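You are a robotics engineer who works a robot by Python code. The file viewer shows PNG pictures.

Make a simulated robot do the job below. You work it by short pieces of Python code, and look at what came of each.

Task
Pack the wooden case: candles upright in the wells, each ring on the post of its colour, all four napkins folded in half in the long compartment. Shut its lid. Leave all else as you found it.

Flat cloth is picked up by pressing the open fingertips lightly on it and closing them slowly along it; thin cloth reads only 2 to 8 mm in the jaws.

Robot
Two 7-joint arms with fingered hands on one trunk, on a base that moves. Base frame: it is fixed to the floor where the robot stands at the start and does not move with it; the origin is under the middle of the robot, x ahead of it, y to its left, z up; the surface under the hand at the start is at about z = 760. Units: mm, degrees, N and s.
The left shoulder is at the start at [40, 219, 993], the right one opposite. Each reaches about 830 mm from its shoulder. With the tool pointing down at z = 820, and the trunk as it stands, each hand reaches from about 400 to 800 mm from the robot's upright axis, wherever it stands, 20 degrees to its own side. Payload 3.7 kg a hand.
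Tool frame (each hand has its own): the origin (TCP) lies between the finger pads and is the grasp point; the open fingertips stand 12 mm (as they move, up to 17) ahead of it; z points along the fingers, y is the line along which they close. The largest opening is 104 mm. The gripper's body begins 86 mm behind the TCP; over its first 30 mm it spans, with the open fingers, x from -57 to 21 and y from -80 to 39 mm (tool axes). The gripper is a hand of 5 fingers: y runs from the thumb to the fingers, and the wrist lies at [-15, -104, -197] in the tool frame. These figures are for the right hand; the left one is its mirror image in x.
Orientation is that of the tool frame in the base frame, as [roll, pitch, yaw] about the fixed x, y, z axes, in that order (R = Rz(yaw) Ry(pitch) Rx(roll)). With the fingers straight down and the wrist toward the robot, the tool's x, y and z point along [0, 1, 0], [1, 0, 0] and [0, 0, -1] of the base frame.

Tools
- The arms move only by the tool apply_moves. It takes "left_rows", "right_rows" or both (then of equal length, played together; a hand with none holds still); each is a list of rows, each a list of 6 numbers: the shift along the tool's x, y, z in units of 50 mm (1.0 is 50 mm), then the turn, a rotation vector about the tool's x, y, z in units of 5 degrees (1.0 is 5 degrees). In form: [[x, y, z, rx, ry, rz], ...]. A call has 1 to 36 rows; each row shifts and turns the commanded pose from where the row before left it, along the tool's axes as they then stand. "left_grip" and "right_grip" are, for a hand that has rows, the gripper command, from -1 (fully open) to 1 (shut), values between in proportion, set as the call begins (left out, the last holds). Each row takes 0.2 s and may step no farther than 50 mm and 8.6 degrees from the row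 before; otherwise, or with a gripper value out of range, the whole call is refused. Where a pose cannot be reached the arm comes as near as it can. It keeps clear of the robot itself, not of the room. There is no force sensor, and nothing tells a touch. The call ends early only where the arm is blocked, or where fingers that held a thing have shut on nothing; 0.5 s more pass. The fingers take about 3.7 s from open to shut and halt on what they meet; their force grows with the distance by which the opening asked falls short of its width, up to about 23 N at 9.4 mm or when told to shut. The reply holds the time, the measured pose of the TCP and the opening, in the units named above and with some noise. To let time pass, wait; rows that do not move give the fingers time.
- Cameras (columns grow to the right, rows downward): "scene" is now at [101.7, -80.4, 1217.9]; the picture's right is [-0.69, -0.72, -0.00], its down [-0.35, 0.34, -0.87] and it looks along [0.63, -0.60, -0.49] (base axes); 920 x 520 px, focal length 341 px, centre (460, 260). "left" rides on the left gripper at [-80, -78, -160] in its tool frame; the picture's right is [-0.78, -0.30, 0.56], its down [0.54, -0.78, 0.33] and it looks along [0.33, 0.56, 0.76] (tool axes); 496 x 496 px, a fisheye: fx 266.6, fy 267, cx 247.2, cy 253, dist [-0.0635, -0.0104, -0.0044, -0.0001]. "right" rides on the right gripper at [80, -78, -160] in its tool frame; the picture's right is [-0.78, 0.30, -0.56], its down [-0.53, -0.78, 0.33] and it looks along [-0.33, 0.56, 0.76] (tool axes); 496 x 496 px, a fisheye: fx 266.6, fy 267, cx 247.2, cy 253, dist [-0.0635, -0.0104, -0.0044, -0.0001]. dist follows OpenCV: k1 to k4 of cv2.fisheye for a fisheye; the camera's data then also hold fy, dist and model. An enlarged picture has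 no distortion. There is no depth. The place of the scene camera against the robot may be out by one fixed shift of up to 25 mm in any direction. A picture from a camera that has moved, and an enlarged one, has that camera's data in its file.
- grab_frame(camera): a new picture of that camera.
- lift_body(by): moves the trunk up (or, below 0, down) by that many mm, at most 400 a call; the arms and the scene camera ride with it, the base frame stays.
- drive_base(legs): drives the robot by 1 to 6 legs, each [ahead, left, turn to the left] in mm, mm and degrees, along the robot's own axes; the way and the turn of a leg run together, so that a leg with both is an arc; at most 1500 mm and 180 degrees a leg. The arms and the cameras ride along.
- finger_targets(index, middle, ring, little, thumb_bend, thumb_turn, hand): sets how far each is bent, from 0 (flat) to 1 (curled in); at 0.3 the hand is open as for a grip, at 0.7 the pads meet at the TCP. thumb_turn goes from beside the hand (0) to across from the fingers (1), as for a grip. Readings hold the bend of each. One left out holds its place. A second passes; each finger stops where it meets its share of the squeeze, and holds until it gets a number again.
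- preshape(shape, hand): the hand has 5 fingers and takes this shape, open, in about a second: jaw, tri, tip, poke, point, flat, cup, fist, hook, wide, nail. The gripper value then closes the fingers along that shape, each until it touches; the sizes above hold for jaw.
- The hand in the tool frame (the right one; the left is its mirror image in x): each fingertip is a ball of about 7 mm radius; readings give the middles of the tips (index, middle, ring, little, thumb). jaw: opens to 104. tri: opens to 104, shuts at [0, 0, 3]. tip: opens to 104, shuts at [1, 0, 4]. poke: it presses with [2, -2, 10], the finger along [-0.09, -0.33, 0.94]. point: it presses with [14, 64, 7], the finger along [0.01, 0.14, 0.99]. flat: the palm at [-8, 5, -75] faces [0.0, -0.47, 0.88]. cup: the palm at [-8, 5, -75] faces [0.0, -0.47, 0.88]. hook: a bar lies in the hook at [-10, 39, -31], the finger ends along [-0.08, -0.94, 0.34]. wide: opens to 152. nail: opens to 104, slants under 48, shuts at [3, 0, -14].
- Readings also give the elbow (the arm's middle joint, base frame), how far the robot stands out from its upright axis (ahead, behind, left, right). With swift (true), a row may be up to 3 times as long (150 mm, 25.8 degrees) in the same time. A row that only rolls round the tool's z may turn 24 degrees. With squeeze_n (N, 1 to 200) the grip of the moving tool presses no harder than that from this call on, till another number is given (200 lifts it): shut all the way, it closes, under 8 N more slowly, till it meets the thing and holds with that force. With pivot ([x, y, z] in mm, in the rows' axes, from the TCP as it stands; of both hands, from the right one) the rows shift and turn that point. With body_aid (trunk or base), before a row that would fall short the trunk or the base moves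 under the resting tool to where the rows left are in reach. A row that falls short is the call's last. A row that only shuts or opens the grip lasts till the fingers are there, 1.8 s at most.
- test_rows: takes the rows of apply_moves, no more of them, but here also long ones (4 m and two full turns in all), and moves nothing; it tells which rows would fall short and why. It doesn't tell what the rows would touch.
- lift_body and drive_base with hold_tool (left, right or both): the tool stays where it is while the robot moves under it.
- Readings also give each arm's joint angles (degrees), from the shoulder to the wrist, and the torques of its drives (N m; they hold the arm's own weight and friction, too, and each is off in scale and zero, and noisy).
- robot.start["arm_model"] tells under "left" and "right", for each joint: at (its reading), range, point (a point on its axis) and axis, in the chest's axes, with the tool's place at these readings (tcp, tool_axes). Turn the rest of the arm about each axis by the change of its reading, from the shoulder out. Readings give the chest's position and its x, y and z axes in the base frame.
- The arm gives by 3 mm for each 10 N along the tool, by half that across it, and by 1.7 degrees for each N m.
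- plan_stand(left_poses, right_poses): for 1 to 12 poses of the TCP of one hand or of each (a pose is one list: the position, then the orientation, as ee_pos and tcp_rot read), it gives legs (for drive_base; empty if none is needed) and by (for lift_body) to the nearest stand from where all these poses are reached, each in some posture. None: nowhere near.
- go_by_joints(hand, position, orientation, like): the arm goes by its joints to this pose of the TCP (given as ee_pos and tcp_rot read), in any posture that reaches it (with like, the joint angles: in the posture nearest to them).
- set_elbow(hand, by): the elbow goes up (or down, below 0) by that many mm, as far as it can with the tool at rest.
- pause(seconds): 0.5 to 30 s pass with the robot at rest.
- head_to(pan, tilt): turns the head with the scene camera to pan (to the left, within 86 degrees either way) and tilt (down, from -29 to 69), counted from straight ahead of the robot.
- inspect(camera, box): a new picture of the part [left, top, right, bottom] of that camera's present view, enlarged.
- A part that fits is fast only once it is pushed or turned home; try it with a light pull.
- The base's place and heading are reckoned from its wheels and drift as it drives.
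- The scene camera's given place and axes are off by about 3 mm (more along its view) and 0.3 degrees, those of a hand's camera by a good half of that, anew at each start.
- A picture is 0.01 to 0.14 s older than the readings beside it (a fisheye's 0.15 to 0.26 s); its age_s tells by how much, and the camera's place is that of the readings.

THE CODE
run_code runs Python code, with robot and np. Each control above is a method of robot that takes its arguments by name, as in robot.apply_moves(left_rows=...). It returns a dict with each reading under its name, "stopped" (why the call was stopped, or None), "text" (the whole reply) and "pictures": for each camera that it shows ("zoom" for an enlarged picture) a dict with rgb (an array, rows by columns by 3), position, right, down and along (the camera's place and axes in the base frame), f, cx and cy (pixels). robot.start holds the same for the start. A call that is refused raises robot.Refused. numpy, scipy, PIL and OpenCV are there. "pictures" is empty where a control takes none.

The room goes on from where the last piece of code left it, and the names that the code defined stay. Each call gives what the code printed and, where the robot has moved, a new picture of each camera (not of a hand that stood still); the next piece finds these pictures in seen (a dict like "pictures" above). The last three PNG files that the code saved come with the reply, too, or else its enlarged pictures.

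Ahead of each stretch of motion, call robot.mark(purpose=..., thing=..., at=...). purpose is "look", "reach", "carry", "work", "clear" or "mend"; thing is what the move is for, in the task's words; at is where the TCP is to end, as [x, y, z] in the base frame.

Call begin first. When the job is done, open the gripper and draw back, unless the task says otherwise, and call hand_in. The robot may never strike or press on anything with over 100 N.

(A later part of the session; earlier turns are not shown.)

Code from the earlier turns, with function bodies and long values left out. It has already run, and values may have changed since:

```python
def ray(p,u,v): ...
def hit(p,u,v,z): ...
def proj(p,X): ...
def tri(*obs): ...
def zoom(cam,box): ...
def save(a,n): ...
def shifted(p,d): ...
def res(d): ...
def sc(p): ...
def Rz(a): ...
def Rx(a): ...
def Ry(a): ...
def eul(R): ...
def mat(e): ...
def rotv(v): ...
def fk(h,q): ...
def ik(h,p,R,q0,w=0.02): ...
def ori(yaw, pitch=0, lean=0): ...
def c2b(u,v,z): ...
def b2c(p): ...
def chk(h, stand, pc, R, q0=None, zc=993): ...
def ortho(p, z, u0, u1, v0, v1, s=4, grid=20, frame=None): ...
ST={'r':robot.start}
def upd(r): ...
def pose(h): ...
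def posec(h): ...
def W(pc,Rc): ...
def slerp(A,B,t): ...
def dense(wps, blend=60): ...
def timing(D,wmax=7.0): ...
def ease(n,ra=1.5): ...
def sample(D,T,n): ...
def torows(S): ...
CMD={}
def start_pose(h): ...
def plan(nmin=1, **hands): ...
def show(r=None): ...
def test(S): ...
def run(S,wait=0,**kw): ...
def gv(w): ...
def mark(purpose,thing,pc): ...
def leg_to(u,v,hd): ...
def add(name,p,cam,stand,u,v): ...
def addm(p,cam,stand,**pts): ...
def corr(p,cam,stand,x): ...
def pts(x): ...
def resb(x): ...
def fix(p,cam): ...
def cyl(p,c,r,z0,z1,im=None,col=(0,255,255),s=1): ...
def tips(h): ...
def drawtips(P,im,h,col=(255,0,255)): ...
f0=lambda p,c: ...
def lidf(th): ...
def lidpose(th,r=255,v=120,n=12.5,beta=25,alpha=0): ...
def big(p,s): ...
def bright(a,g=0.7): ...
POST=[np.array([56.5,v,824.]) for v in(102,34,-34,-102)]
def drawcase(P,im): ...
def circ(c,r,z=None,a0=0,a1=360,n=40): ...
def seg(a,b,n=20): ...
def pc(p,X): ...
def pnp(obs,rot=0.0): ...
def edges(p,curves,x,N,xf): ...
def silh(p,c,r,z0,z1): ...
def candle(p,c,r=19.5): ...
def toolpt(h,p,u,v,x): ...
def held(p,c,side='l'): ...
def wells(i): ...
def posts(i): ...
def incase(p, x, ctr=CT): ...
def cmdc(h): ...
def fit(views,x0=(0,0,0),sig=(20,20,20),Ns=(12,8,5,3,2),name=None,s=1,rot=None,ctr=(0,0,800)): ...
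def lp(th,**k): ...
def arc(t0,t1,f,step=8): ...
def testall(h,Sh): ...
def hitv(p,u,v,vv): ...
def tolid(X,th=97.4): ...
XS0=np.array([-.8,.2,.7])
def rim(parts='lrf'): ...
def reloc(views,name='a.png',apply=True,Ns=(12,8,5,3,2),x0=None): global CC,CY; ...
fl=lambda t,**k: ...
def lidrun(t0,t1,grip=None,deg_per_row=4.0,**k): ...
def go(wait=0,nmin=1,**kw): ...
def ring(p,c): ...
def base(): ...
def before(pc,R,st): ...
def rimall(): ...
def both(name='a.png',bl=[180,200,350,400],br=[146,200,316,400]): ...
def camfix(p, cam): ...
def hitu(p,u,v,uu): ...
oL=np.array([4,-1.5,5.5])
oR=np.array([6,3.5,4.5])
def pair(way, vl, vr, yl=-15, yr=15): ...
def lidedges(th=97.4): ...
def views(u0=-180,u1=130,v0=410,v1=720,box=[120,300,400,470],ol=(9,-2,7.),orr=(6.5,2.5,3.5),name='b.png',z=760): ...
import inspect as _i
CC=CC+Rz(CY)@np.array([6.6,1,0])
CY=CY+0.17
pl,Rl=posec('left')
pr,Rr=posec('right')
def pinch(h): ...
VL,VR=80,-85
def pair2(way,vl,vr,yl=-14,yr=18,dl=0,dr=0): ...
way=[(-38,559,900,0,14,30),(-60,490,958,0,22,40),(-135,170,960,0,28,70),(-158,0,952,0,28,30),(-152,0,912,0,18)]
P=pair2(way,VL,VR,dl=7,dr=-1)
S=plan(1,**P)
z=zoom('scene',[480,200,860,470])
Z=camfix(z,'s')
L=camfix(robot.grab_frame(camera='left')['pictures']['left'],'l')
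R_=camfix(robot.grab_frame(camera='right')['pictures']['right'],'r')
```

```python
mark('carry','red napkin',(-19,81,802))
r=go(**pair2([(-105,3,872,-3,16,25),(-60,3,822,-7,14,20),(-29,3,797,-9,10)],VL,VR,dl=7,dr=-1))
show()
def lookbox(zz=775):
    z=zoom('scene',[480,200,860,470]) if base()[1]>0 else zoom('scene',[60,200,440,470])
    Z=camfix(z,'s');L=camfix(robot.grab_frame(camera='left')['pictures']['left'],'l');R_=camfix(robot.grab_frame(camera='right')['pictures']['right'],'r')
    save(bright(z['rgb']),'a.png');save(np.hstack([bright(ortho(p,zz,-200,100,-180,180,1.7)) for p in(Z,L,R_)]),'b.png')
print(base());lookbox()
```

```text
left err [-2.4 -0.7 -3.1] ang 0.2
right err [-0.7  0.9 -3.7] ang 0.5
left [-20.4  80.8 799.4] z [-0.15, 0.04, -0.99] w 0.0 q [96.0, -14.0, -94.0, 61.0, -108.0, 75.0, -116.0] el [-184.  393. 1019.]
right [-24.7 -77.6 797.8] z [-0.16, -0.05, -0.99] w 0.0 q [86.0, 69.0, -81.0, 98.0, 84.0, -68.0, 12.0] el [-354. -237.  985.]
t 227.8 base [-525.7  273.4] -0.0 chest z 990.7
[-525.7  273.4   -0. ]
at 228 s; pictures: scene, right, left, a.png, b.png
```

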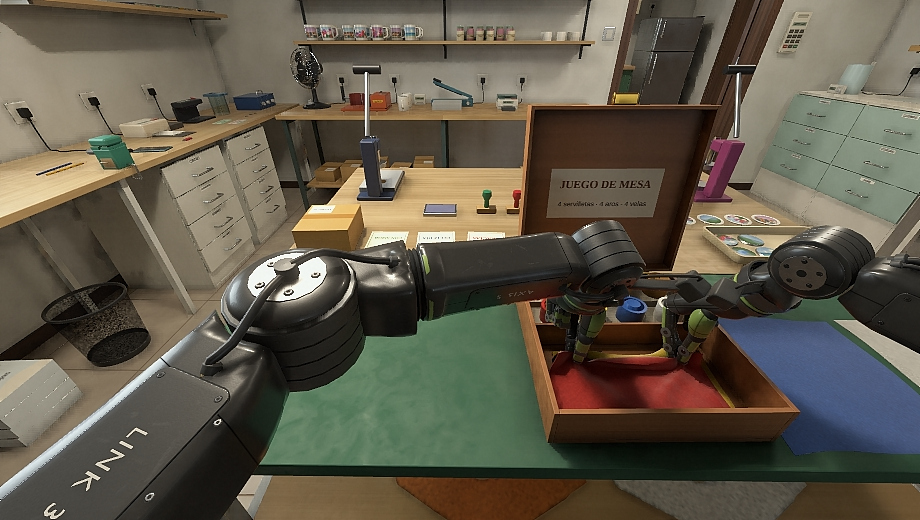

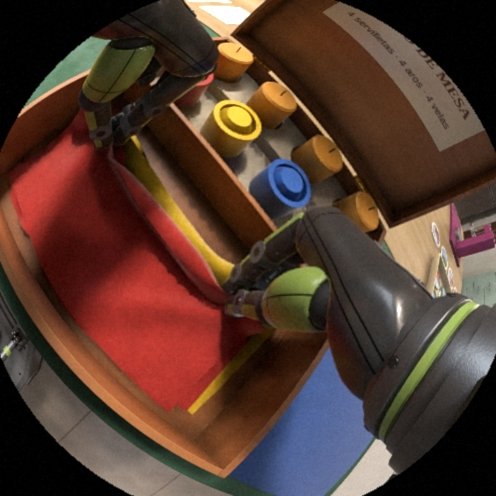

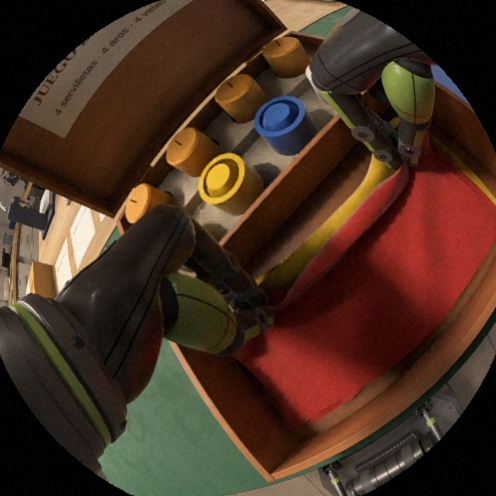

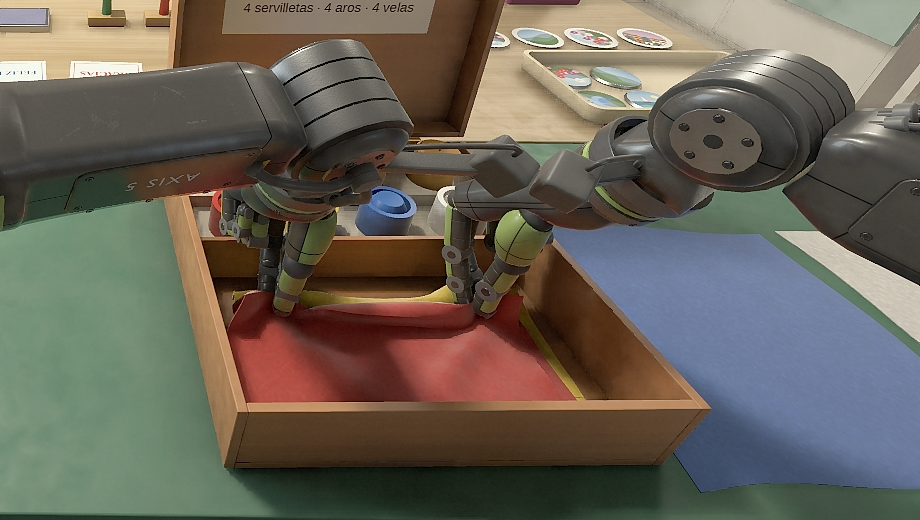

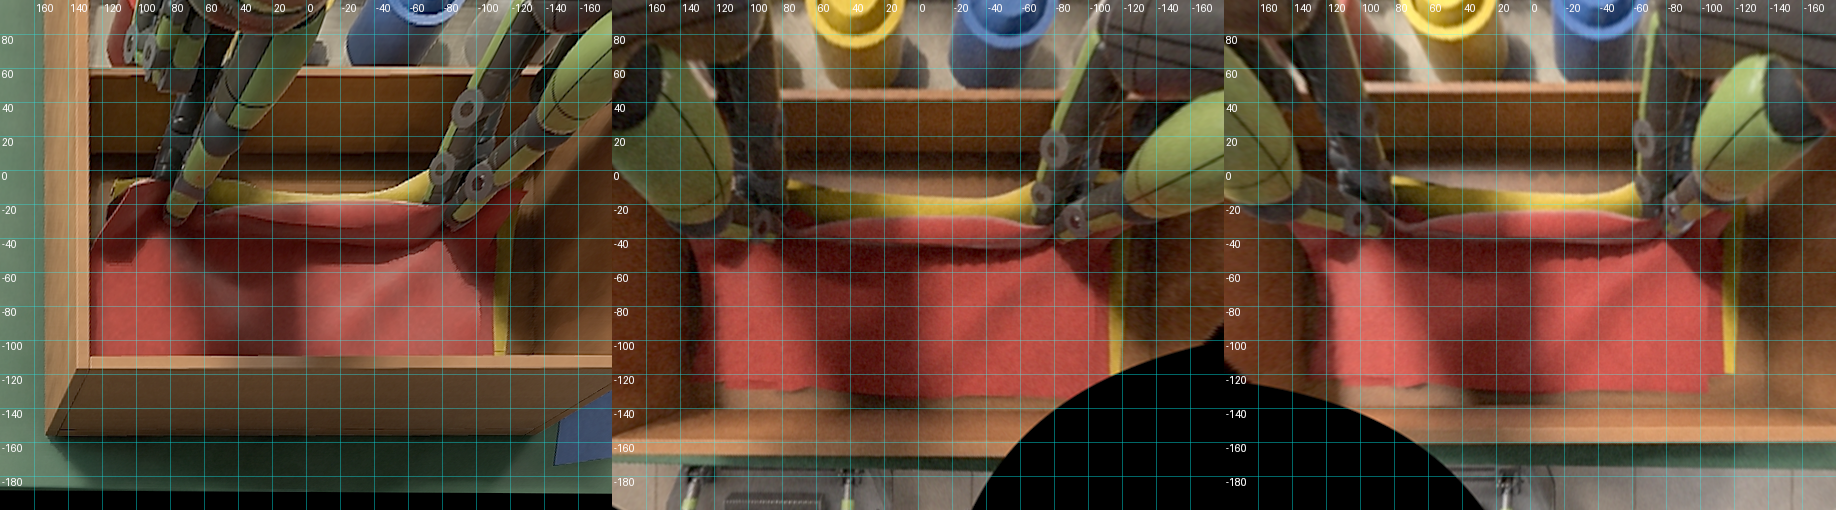

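```python
z=zoom('scene',[480,200,860,470]);Z=camfix(z,'s');L=camfix(robot.grab_frame(camera='left')['pictures']['left'],'l');R_=camfix(robot.grab_frame(camera='right')['pictures']['right'],'r')
pr,Rr=posec('right')
for a,b in [((452,255),(364,137)),((458,286),(383,152)),((484,291),(405,152))]:
    X,e=tri((Z,*a),(L,*b));c=b2c(X);print(c,e,'tool',Rr.T@(c-(pr-oR)))
zl=zoom('left',[300,60,460,220]);zr=zoom('right',[50,40,210,200]);save(np.hstack([bright(zl['rgb']),bright(zr['rgb'])]),'a.png')
```

```text
[-20.9 -49.1 830.6] [1.3, 1.3] tool [ 27.5  13.  -39.8]
[-23.  -63.2 798.4] [1.0, 1.0] tool [14.6 11.9 -7. ]
[-42.4 -66.7 814.4] [0.1, 0.1] tool [ 17.4  -9.9 -19.7]
at 228 s; pictures: a.png
```

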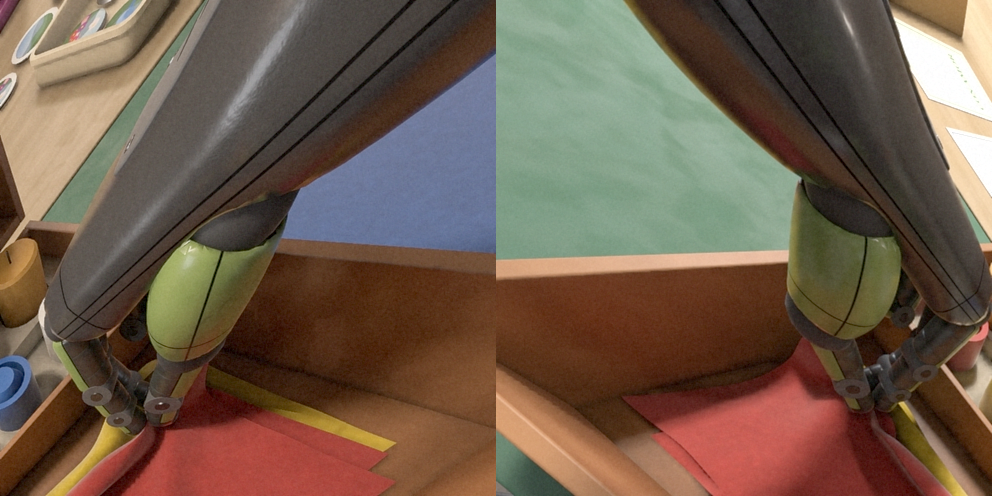

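```python
pl,Rl=posec('left');p0=pl-oL
zz=zoom('scene',[555,270,635,370]);save(bright(zz['rgb']),'a.png')
for q,x in [((245,238),35),((228,225),50)]:
    o,d=ray(Z,*q);o=Rl.T@(b2c(o)-p0);d=Rl.T@Rz(-CY)@d;t=o+d*(x-o[0])/d[0];print(t,p0+Rl@t)
```

```text
[ 35.  -10.5 -52.4] [-18.  116.6 847.3]
[ 50.  -20.3 -67.6] [-21.4 132.9 863.9]
at 228 s; pictures: a.png
```

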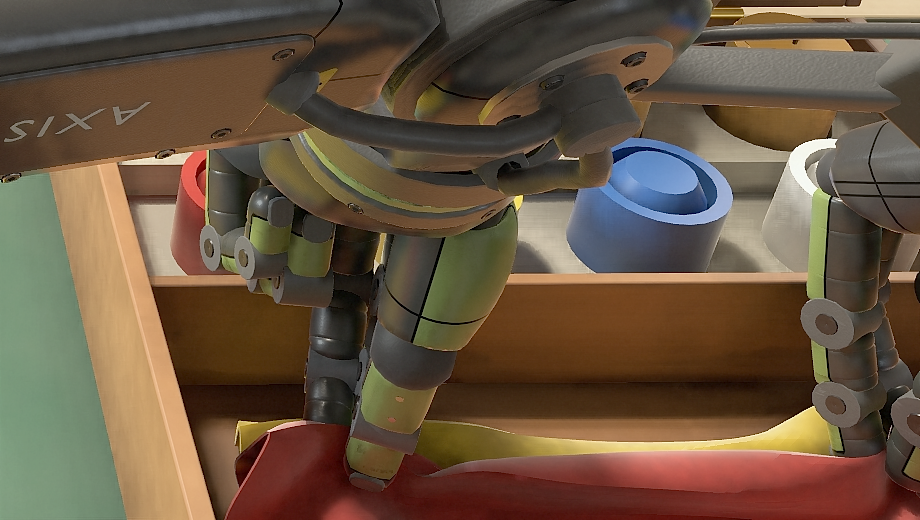

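```python
r=go(**pair2([(-20,3,796,-9,6)],VL,VR,dl=7,dr=-1))
show()
mark('clear','red napkin',(-14,81,880))
r=go(**pair2([(-22,3,800,-7,2.5,2),(-22,3,835,-3,12,10),(-30,3,880,0,20)],VL,VR,dl=7,dr=-1),left_grip=gv(18),right_grip=gv(18))
show();lookbox()
```

```text
left err [-2.2 -0.8 -3.1] ang 0.2
right err [-0.5 -0.3 -2.3] ang 0.3
left [-11.2  80.7 798.4] z [-0.15, 0.04, -0.99] w 0.0 q [95.0, -15.0, -94.0, 58.0, -108.0, 74.0, -118.0] el [-185.  389. 1017.]
right [-15.5 -78.8 798.2] z [-0.15, -0.04, -0.99] w 0.0 q [86.0, 67.0, -81.0, 96.0, 84.0, -68.0, 11.0] el [-347. -234.  984.]
t 229.0 base [-525.8  273.3] -0.0 chest z 990.7
left err [-2.2 -0.4 -2.7] ang 0.4
right err [ 0.1  0.8 -4.2] ang 0.4
left [-21.2  81.1 882.8] z [-0.01, -0.0, -1.0] w 19.5 q [104.0, -11.0, -91.0, 69.0, -110.0, 77.0, -110.0] el [-187.  409. 1068.]
right [-24.9 -77.7 880.3] z [-0.01, 0.0, -1.0] w 18.6 q [90.0, 72.0, -74.0, 102.0, 86.0, -70.0, 12.0] el [-373. -244.  998.]
t 231.9 base [-525.7  273.4] -0.0 chest z 990.7
at 232 s; pictures: scene, right, left, a.png, b.png
```

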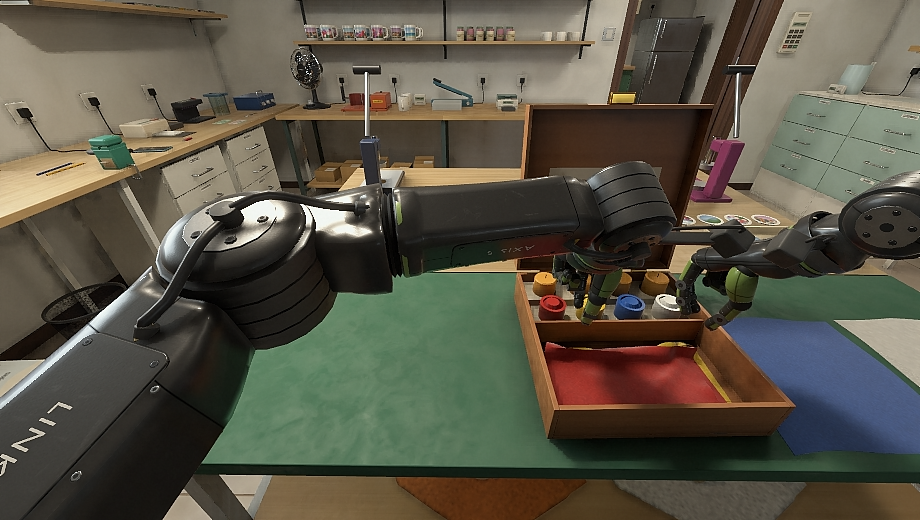

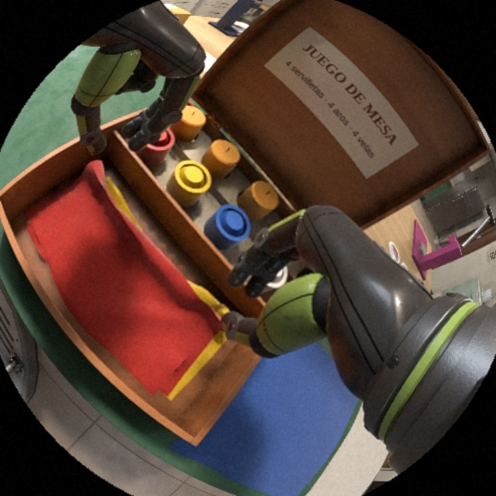

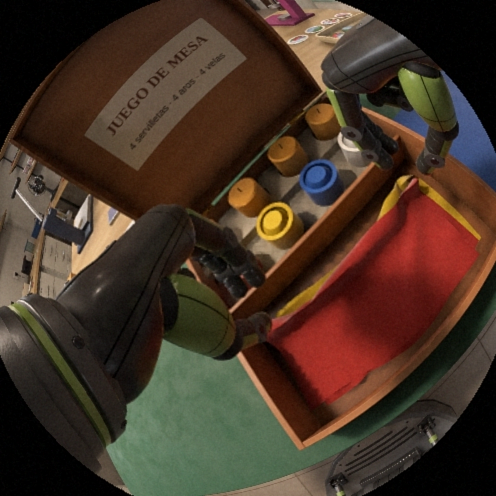

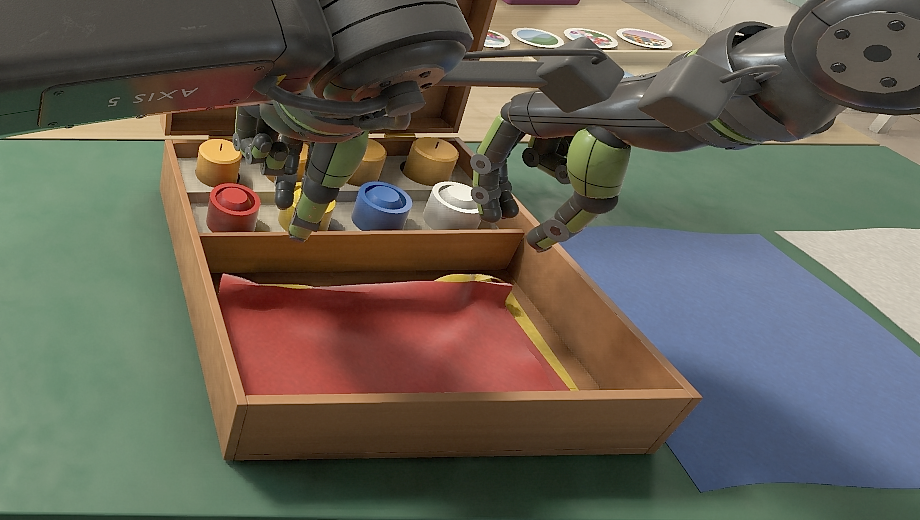

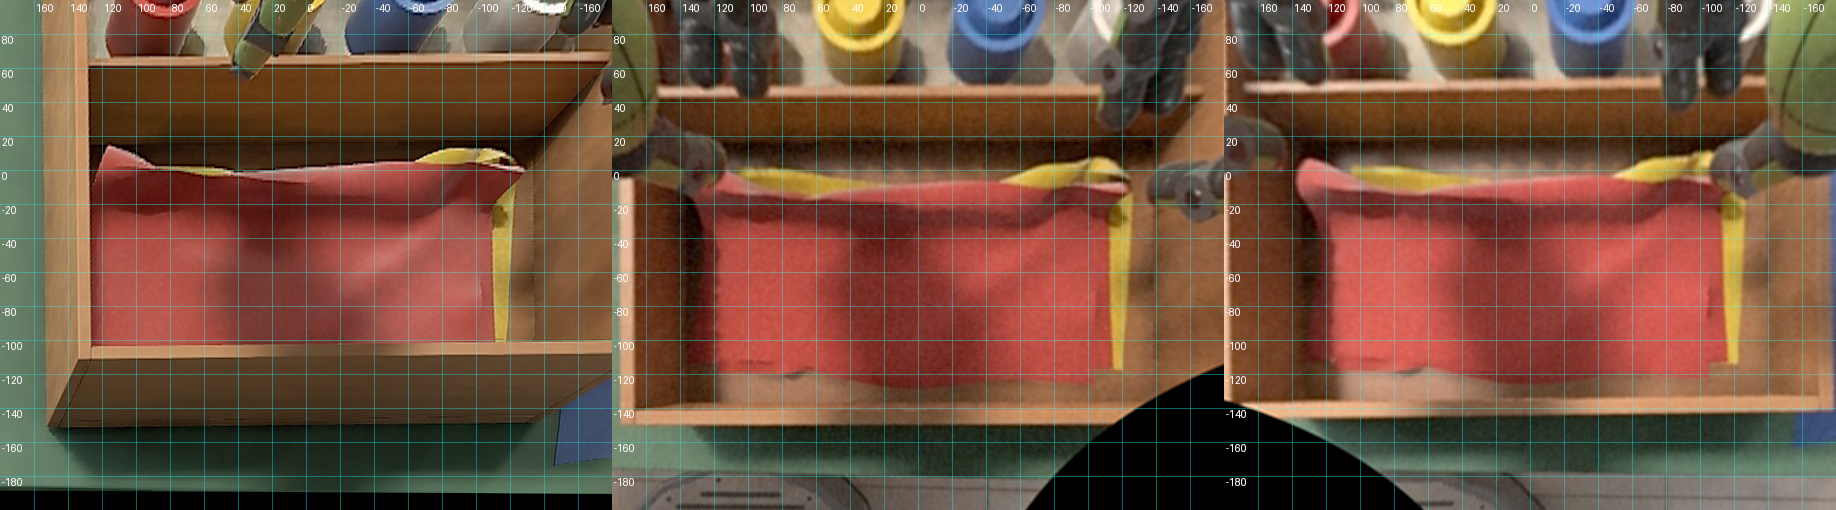

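```python
zs=zoom('scene',[500,250,820,450])
x=reloc([(fix(zs,'s'),rimall()+posts())],apply=True,x0=XS0+np.array([5,0,0]))
zl=zoom('left',[260,150,480,370]);zr=zoom('right',[20,150,240,420]);save(np.hstack([bright(zl['rgb']),bright(zr['rgb'])]),'b.png')
Z=camfix(zoom('scene',[680,290,920,470]),'s');save(bright(ortho(Z,760,-220,140,-720,-120,1.5)),'c.png')
print(base())
qL=ST['r']['left_joint angles'];qR=ST['r']['right_joint angles']
for sv in(-290,-260,-230):
    st=(-533,sv,0);print(st)
    for nm,(u,v,z,p) in dict(white=(-60,-560,775,-5),blue=(-60,-293,775,-5),hover=(-155,0,950,0),hov2=(-150,0,912,0),lay=(-30,0,800,-9)).items():
        a=chk('left',st,(u,v+85,z),ori(-10,p),q0=qL);b=chk('right',st,(u,v-85,z),ori(18,p),q0=qR)
        print(' ',nm,np.round(a[0]),a[1],np.round(b[0]),b[1])
print([(j['range']) for j in robot.start['arm_model']['left']['joints']] if 'joints' in robot.start['arm_model']['left'] else robot.start['arm_model']['left'].keys())
```

```text
Traceback (most recent call last):
  File "code117", line 2, in <module>
    x=reloc([(fix(zs,'s'),rimall()+posts())],apply=True,x0=XS0+np.array([5,0,0]))
                                   ~~~~~^^
TypeError: posts() missing 1 required positional argument: 'i'
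at 232 s; pictures: 492_zoom.png
```

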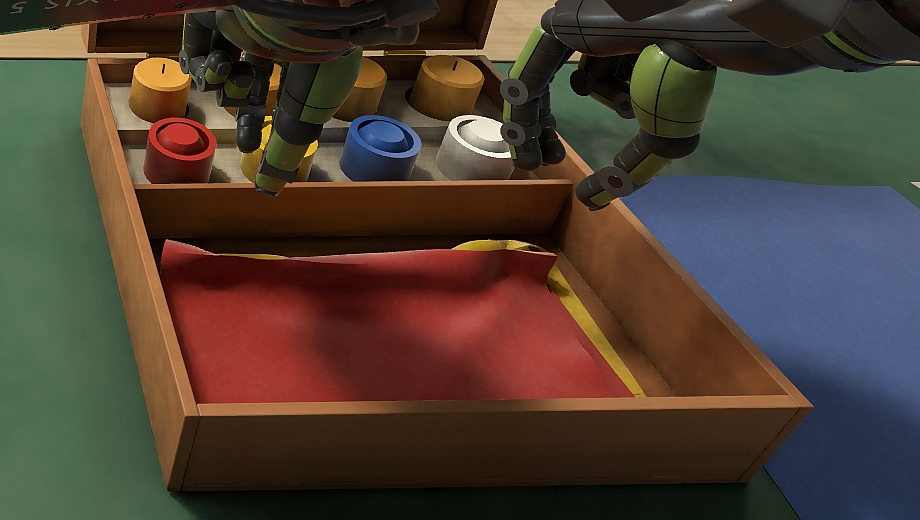

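```python
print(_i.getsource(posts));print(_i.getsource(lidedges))
x=reloc([(fix(zs,'s'),rimall()+[seg((19.5,-60,808.5),(19.5,60,808.5))])],apply=True,x0=XS0+np.array([5,0,0]))
zl=zoom('left',[260,150,480,370]);zr=zoom('right',[20,150,240,420]);save(np.hstack([bright(zl['rgb']),bright(zr['rgb'])]),'b.png')
Z=camfix(zoom('scene',[680,290,920,470]),'s');save(bright(ortho(Z,760,-220,140,-720,-120,1.5)),'c.png')
print(base())
qL=ST['r']['left_joint angles'];qR=ST['r']['right_joint angles']
for sv in(-290,-260,-230):
    st=(-533,sv,0);print(st)
    for nm,(u,v,z,p) in dict(white=(-60,-560,775,-5),blue=(-60,-293,775,-5),hover=(-155,0,950,0),hov2=(-150,0,912,0),lay=(-30,0,800,-9)).items():
        a=chk('left',st,(u,v+85,z),ori(-10,p),q0=qL);b=chk('right',st,(u,v-85,z),ori(18,p),q0=qR)
        print(' ',nm,np.round(a[0]),a[1],np.round(b[0]),b[1])
am=robot.start['arm_model'];print(type(am['left']),str(am['left'])[:1500]);print(str(am['right'])[:1500])
```

```text
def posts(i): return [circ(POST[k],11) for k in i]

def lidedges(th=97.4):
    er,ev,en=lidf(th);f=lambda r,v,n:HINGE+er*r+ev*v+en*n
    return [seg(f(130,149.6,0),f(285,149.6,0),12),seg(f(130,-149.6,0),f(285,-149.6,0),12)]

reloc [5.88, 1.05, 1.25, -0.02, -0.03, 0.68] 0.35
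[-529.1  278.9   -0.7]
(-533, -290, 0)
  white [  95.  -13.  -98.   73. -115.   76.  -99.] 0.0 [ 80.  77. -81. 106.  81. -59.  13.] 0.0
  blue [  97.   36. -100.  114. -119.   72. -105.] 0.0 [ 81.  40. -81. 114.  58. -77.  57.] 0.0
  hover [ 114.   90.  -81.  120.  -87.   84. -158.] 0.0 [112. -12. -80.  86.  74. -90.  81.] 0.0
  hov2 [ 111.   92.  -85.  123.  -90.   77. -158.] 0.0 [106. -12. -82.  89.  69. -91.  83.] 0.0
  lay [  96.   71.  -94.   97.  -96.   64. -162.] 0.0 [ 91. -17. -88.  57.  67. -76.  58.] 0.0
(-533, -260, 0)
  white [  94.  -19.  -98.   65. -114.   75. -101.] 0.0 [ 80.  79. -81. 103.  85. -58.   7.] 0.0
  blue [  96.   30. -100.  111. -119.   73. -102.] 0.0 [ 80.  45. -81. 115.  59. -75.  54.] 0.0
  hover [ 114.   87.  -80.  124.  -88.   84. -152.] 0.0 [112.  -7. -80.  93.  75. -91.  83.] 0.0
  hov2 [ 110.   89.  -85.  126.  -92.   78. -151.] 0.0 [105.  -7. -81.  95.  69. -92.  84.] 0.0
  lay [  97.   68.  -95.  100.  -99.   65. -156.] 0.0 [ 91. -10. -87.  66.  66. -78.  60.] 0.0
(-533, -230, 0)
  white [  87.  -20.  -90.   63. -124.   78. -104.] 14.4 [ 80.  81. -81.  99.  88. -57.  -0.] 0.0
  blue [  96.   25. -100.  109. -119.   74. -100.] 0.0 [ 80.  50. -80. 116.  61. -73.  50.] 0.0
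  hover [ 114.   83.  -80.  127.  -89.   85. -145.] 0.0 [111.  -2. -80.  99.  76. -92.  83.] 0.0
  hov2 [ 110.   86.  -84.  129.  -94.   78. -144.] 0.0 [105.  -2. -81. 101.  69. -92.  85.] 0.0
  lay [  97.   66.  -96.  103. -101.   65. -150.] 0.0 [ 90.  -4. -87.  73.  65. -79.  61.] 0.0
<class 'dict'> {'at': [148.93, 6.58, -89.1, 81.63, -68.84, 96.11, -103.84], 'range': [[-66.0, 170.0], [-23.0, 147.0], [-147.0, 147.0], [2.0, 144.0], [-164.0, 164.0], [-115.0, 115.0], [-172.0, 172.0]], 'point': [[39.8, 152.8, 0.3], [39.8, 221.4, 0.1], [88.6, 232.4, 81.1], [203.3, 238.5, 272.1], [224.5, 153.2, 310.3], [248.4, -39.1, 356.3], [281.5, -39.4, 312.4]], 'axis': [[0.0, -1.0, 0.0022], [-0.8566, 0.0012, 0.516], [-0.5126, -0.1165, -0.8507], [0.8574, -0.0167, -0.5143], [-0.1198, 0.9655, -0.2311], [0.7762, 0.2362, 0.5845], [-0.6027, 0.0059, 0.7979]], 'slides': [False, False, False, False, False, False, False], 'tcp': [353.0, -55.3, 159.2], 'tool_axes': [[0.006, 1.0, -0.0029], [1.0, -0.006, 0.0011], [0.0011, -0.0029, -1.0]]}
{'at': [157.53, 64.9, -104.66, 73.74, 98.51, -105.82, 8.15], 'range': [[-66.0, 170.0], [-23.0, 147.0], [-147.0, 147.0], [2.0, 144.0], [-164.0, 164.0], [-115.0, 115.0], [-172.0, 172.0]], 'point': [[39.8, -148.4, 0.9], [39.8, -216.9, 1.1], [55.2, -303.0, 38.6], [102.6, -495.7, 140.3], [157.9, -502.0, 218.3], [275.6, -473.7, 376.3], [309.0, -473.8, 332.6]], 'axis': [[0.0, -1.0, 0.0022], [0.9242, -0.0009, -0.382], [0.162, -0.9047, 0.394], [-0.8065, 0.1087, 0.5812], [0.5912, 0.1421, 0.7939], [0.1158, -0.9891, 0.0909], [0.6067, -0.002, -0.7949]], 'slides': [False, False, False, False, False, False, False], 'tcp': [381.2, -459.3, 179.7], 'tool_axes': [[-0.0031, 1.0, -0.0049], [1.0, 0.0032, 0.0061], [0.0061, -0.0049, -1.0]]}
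at 232 s; pictures: a.png, b.png, c.png
```

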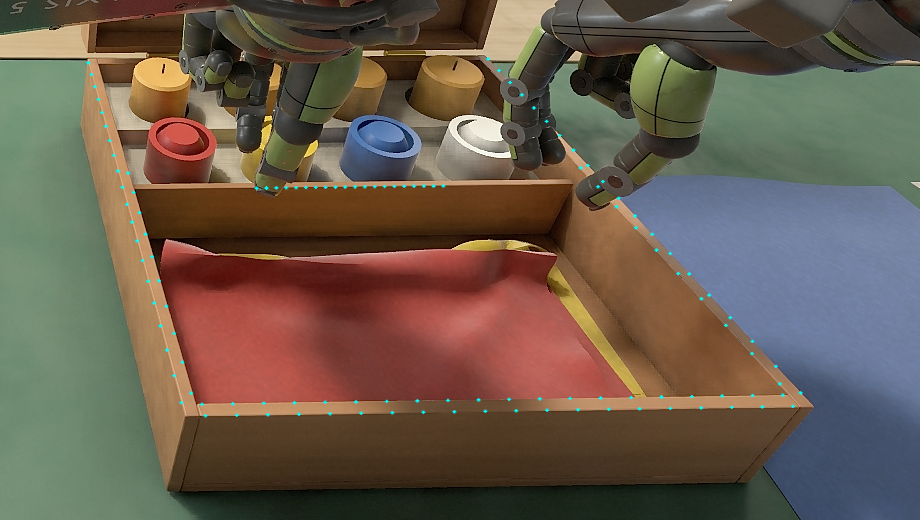

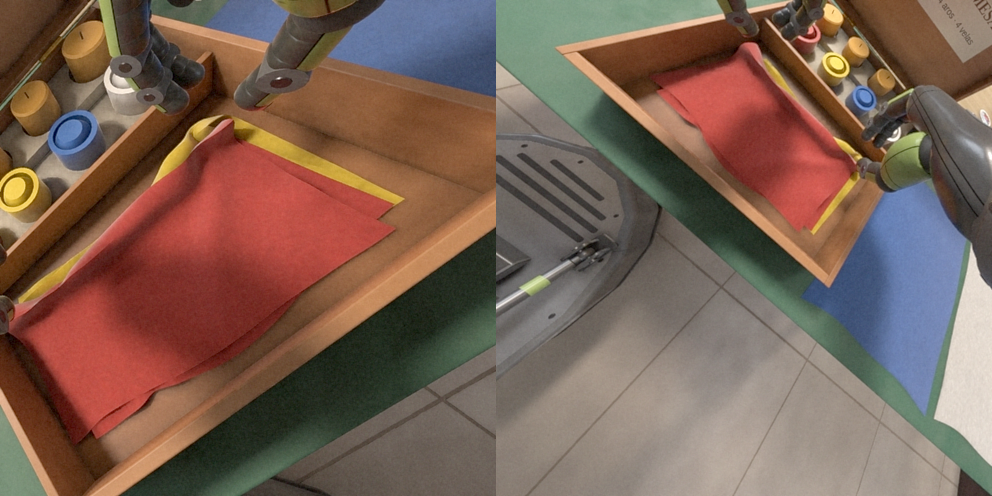

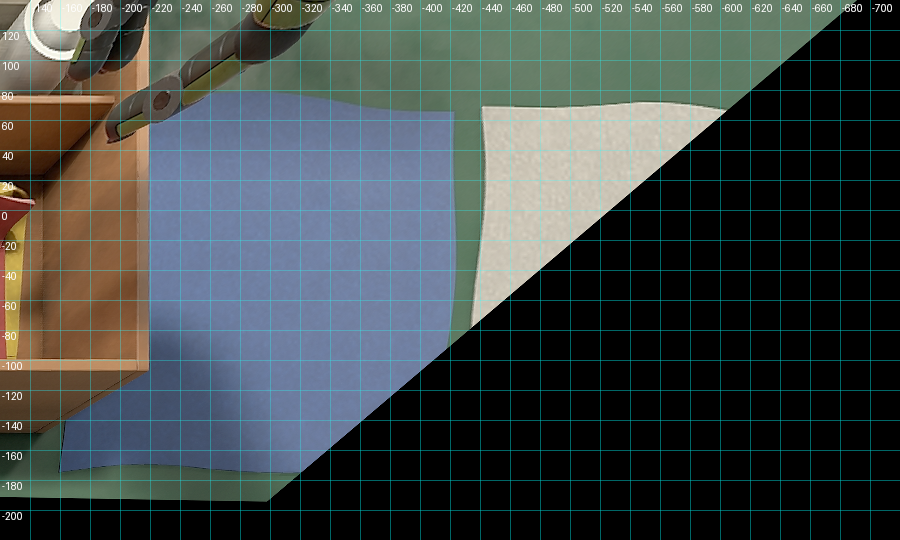

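```python
lg=leg_to(-536,-270,-0.5);print(lg)
mark('reach','white napkin',(-28,-470,882))
r=upd(robot.drive_base(legs=[lg]));CMD.clear();show();print(r['text'][:300])
z=zoom('scene',[60,200,440,470]);save(bright(z['rgb']),'a.png')
z2=zoom('scene',[500,270,900,490]);save(bright(z2['rgb']),'b.png')
```

```text
[-1.0223563913883082, -548.8956224781203, 0.22628396591150324]
left [ -20.1 -457.7  882.6] z [-0.01, -0.0, -1.0] w 19.5 q [104.0, -11.0, -91.0, 69.0, -110.0, 77.0, -110.0] el [-193. -131. 1068.]
right [ -21.2 -616.4  880.6] z [-0.01, 0.0, -1.0] w 18.6 q [90.0, 72.0, -74.0, 102.0, 86.0, -70.0, 12.0] el [-365. -791.  998.]
t 235.3 base [-527.1 -274.7] 1.2 chest z 990.9
t: 235.3
left_ee_pos: [482.9, -905.9, 882.6]
left_tcp_rot: [-179.6, 0.1, 70.4]
left_width: 19.5
left_shape: tri
left_bend: [0.63, 0.62, 0.95, 0.96, 0.62, 1.0]
left_fingertips: [[-7.8, 16.2, 4.0], [9.4, 17.0, 4.3], [25.8, -7.2, -55.2], [37.7, -8.1, -62.1], [0.8, -16.7, 3.2]]
left_joint angles: [104.4
at 235 s; pictures: scene, right, left, a.png, b.png
```

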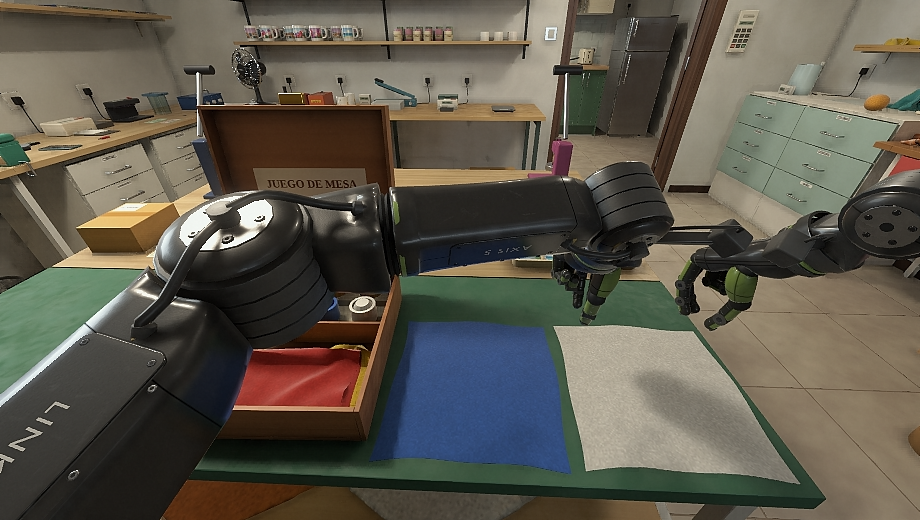

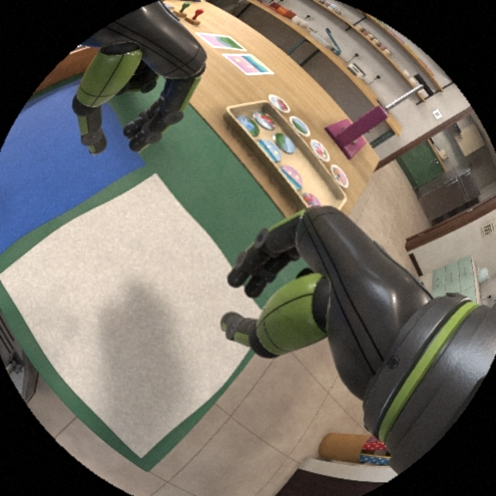

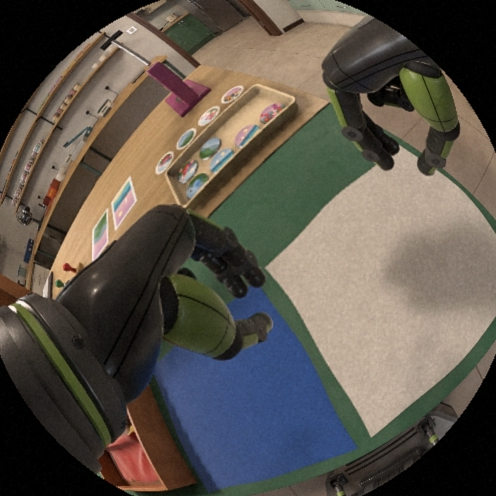

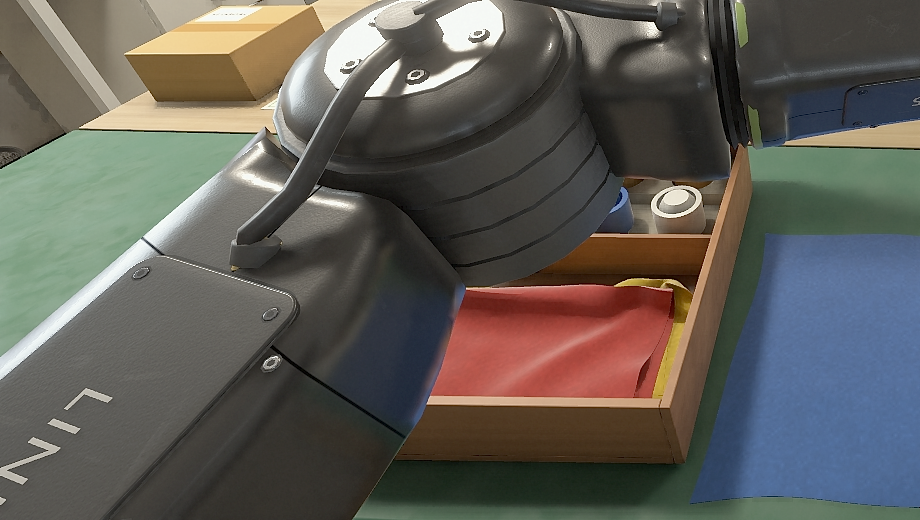

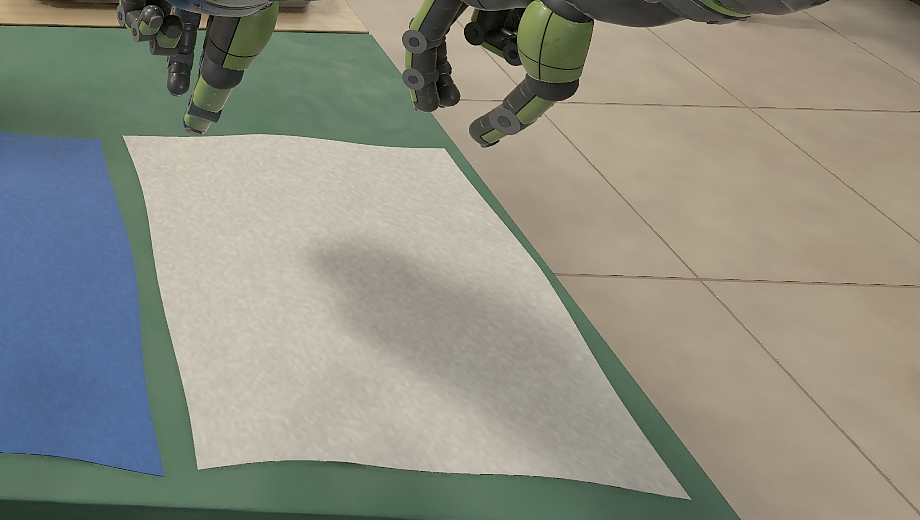

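```python
zc=zoom('scene',[230,270,430,450]);zl_=zoom('scene',[180,90,420,200])
cur=[seg((-140,-149.6,822),(120,-149.6,822)),seg((-135,-143.6,822),(20,-143.6,822),10),seg((-141,-140,822),(-141,-10,822)),seg((-147,-140,822),(-147,-10,822)),seg((19.5,-140,808.5),(19.5,-70,808.5),8)]+posts([3])
print(POST)
x=reloc([(fix(zc,'s'),cur)],apply=True,Ns=(25,15,8,5,3,2))
print(base())
views(-220,110,-720,-400,[520,290,860,500],ol=(5,-1.5,5.5),orr=(6.3,4,4.5))
```

```text
[array([ 56.5, 102. , 824. ]), array([ 56.5,  34. , 824. ]), array([ 56.5, -34. , 824. ]), array([  56.5, -102. ,  824. ])]
reloc [-2.64, -5.84, 0.04, 0.03, 0.08, 0.11] 0.43
[-525.8 -267.6    1.1]
at 235 s; pictures: a.png, b.png
```

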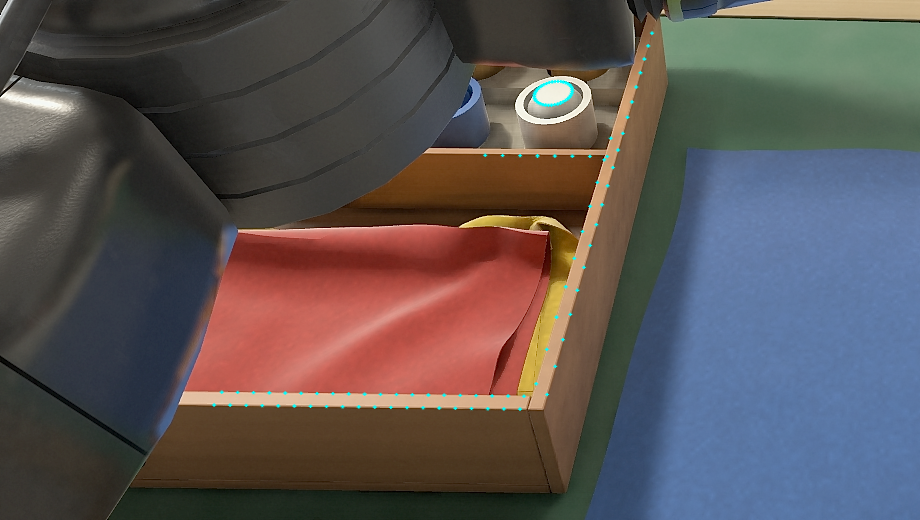

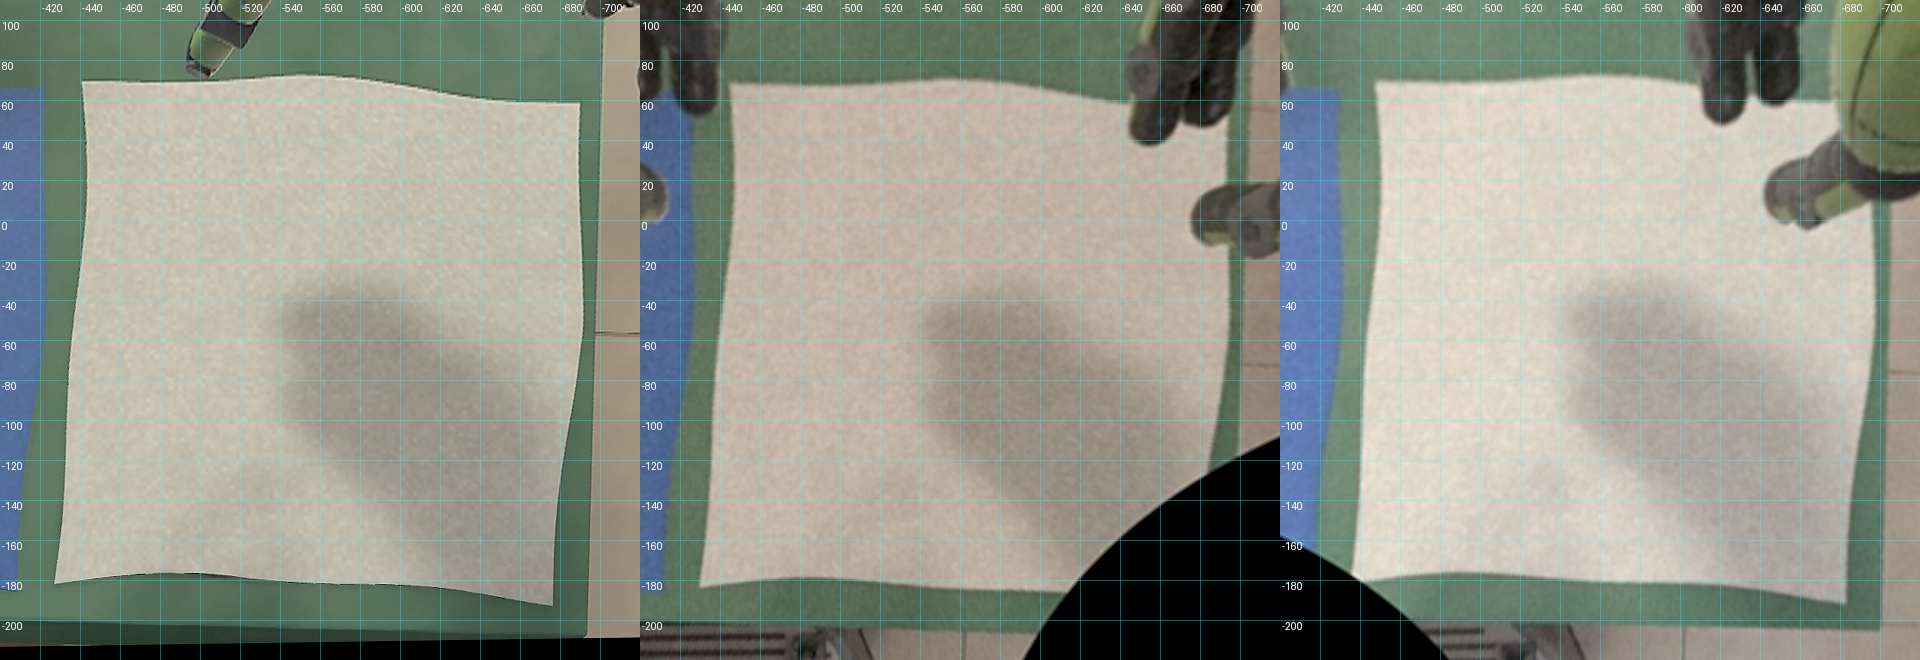

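```python
oL=np.array([5,-1.5,5.5]);oR=np.array([6.3,4,4.5])
def fing(h,u,v,zc,R,y=32.5):
    # TCP (told) that puts the fingertips at the true place (u,v); zc: told TCP height for pitch 0
    o=oL if h=='left' else oR;d=R@np.array([0,y,4.]);return np.array([u+o[0]-d[0],v+o[1]-d[1],zc-4-d[2]])
RLw=ori(-11,-6);RRw=ori(17,-6)
pL=fing('left',-30,-483,772,RLw);pR=fing('right',-40,-651,773,RRw);print(pL,pR)
mark('reach','white napkin',pL)
r=go(left=[(pL+[0,0,25],RLw,22,15),(pL,RLw,6)],right=[(pR+[0,0,25],RRw,22,15),(pR,RRw,6)],left_grip=gv(50),right_grip=gv(50),squeeze_n=16)
show();print(r['left_fingertips'],r['right_fingertips']);both()
def vw(): views(-220,110,-720,-400,[520,290,860,500],ol=oL,orr=oR)
vw()
```

```text
[ -56.3 -478.4  775.4] [ -64.2 -656.3  776.4]
left err [-0.2  1.2  1.8] ang 0.3
right err [0.9 1.5 2.8] ang 0.5
left [ -56.5 -477.2  777.2] z [-0.1, 0.02, -1.0] w 49.6 q [92.0, -17.0, -94.0, 68.0, -116.0, 77.0, -103.0] el [-192. -156. 1003.]
right [ -63.3 -654.9  779.2] z [-0.09, -0.03, -1.0] w 49.0 q [79.0, 82.0, -79.0, 106.0, 83.0, -60.0, 10.0] el [-414. -799.  984.]
t 237.7 base [-529.2 -268.6] 1.0 chest z 991.7
[[-8.4, 32.8, 4.6], [8.5, 32.3, 3.5], [25.8, -7.2, -55.2], [37.7, -8.1, -62.1], [0.0, -33.2, 2.7]] [[7.7, 32.1, 4.8], [-8.6, 33.2, 4.2], [-24.1, -7.2, -55.8], [-35.9, -7.9, -62.3], [0.6, -32.2, 3.0]]
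at 238 s; pictures: scene, right, left, a.png, b.png
```

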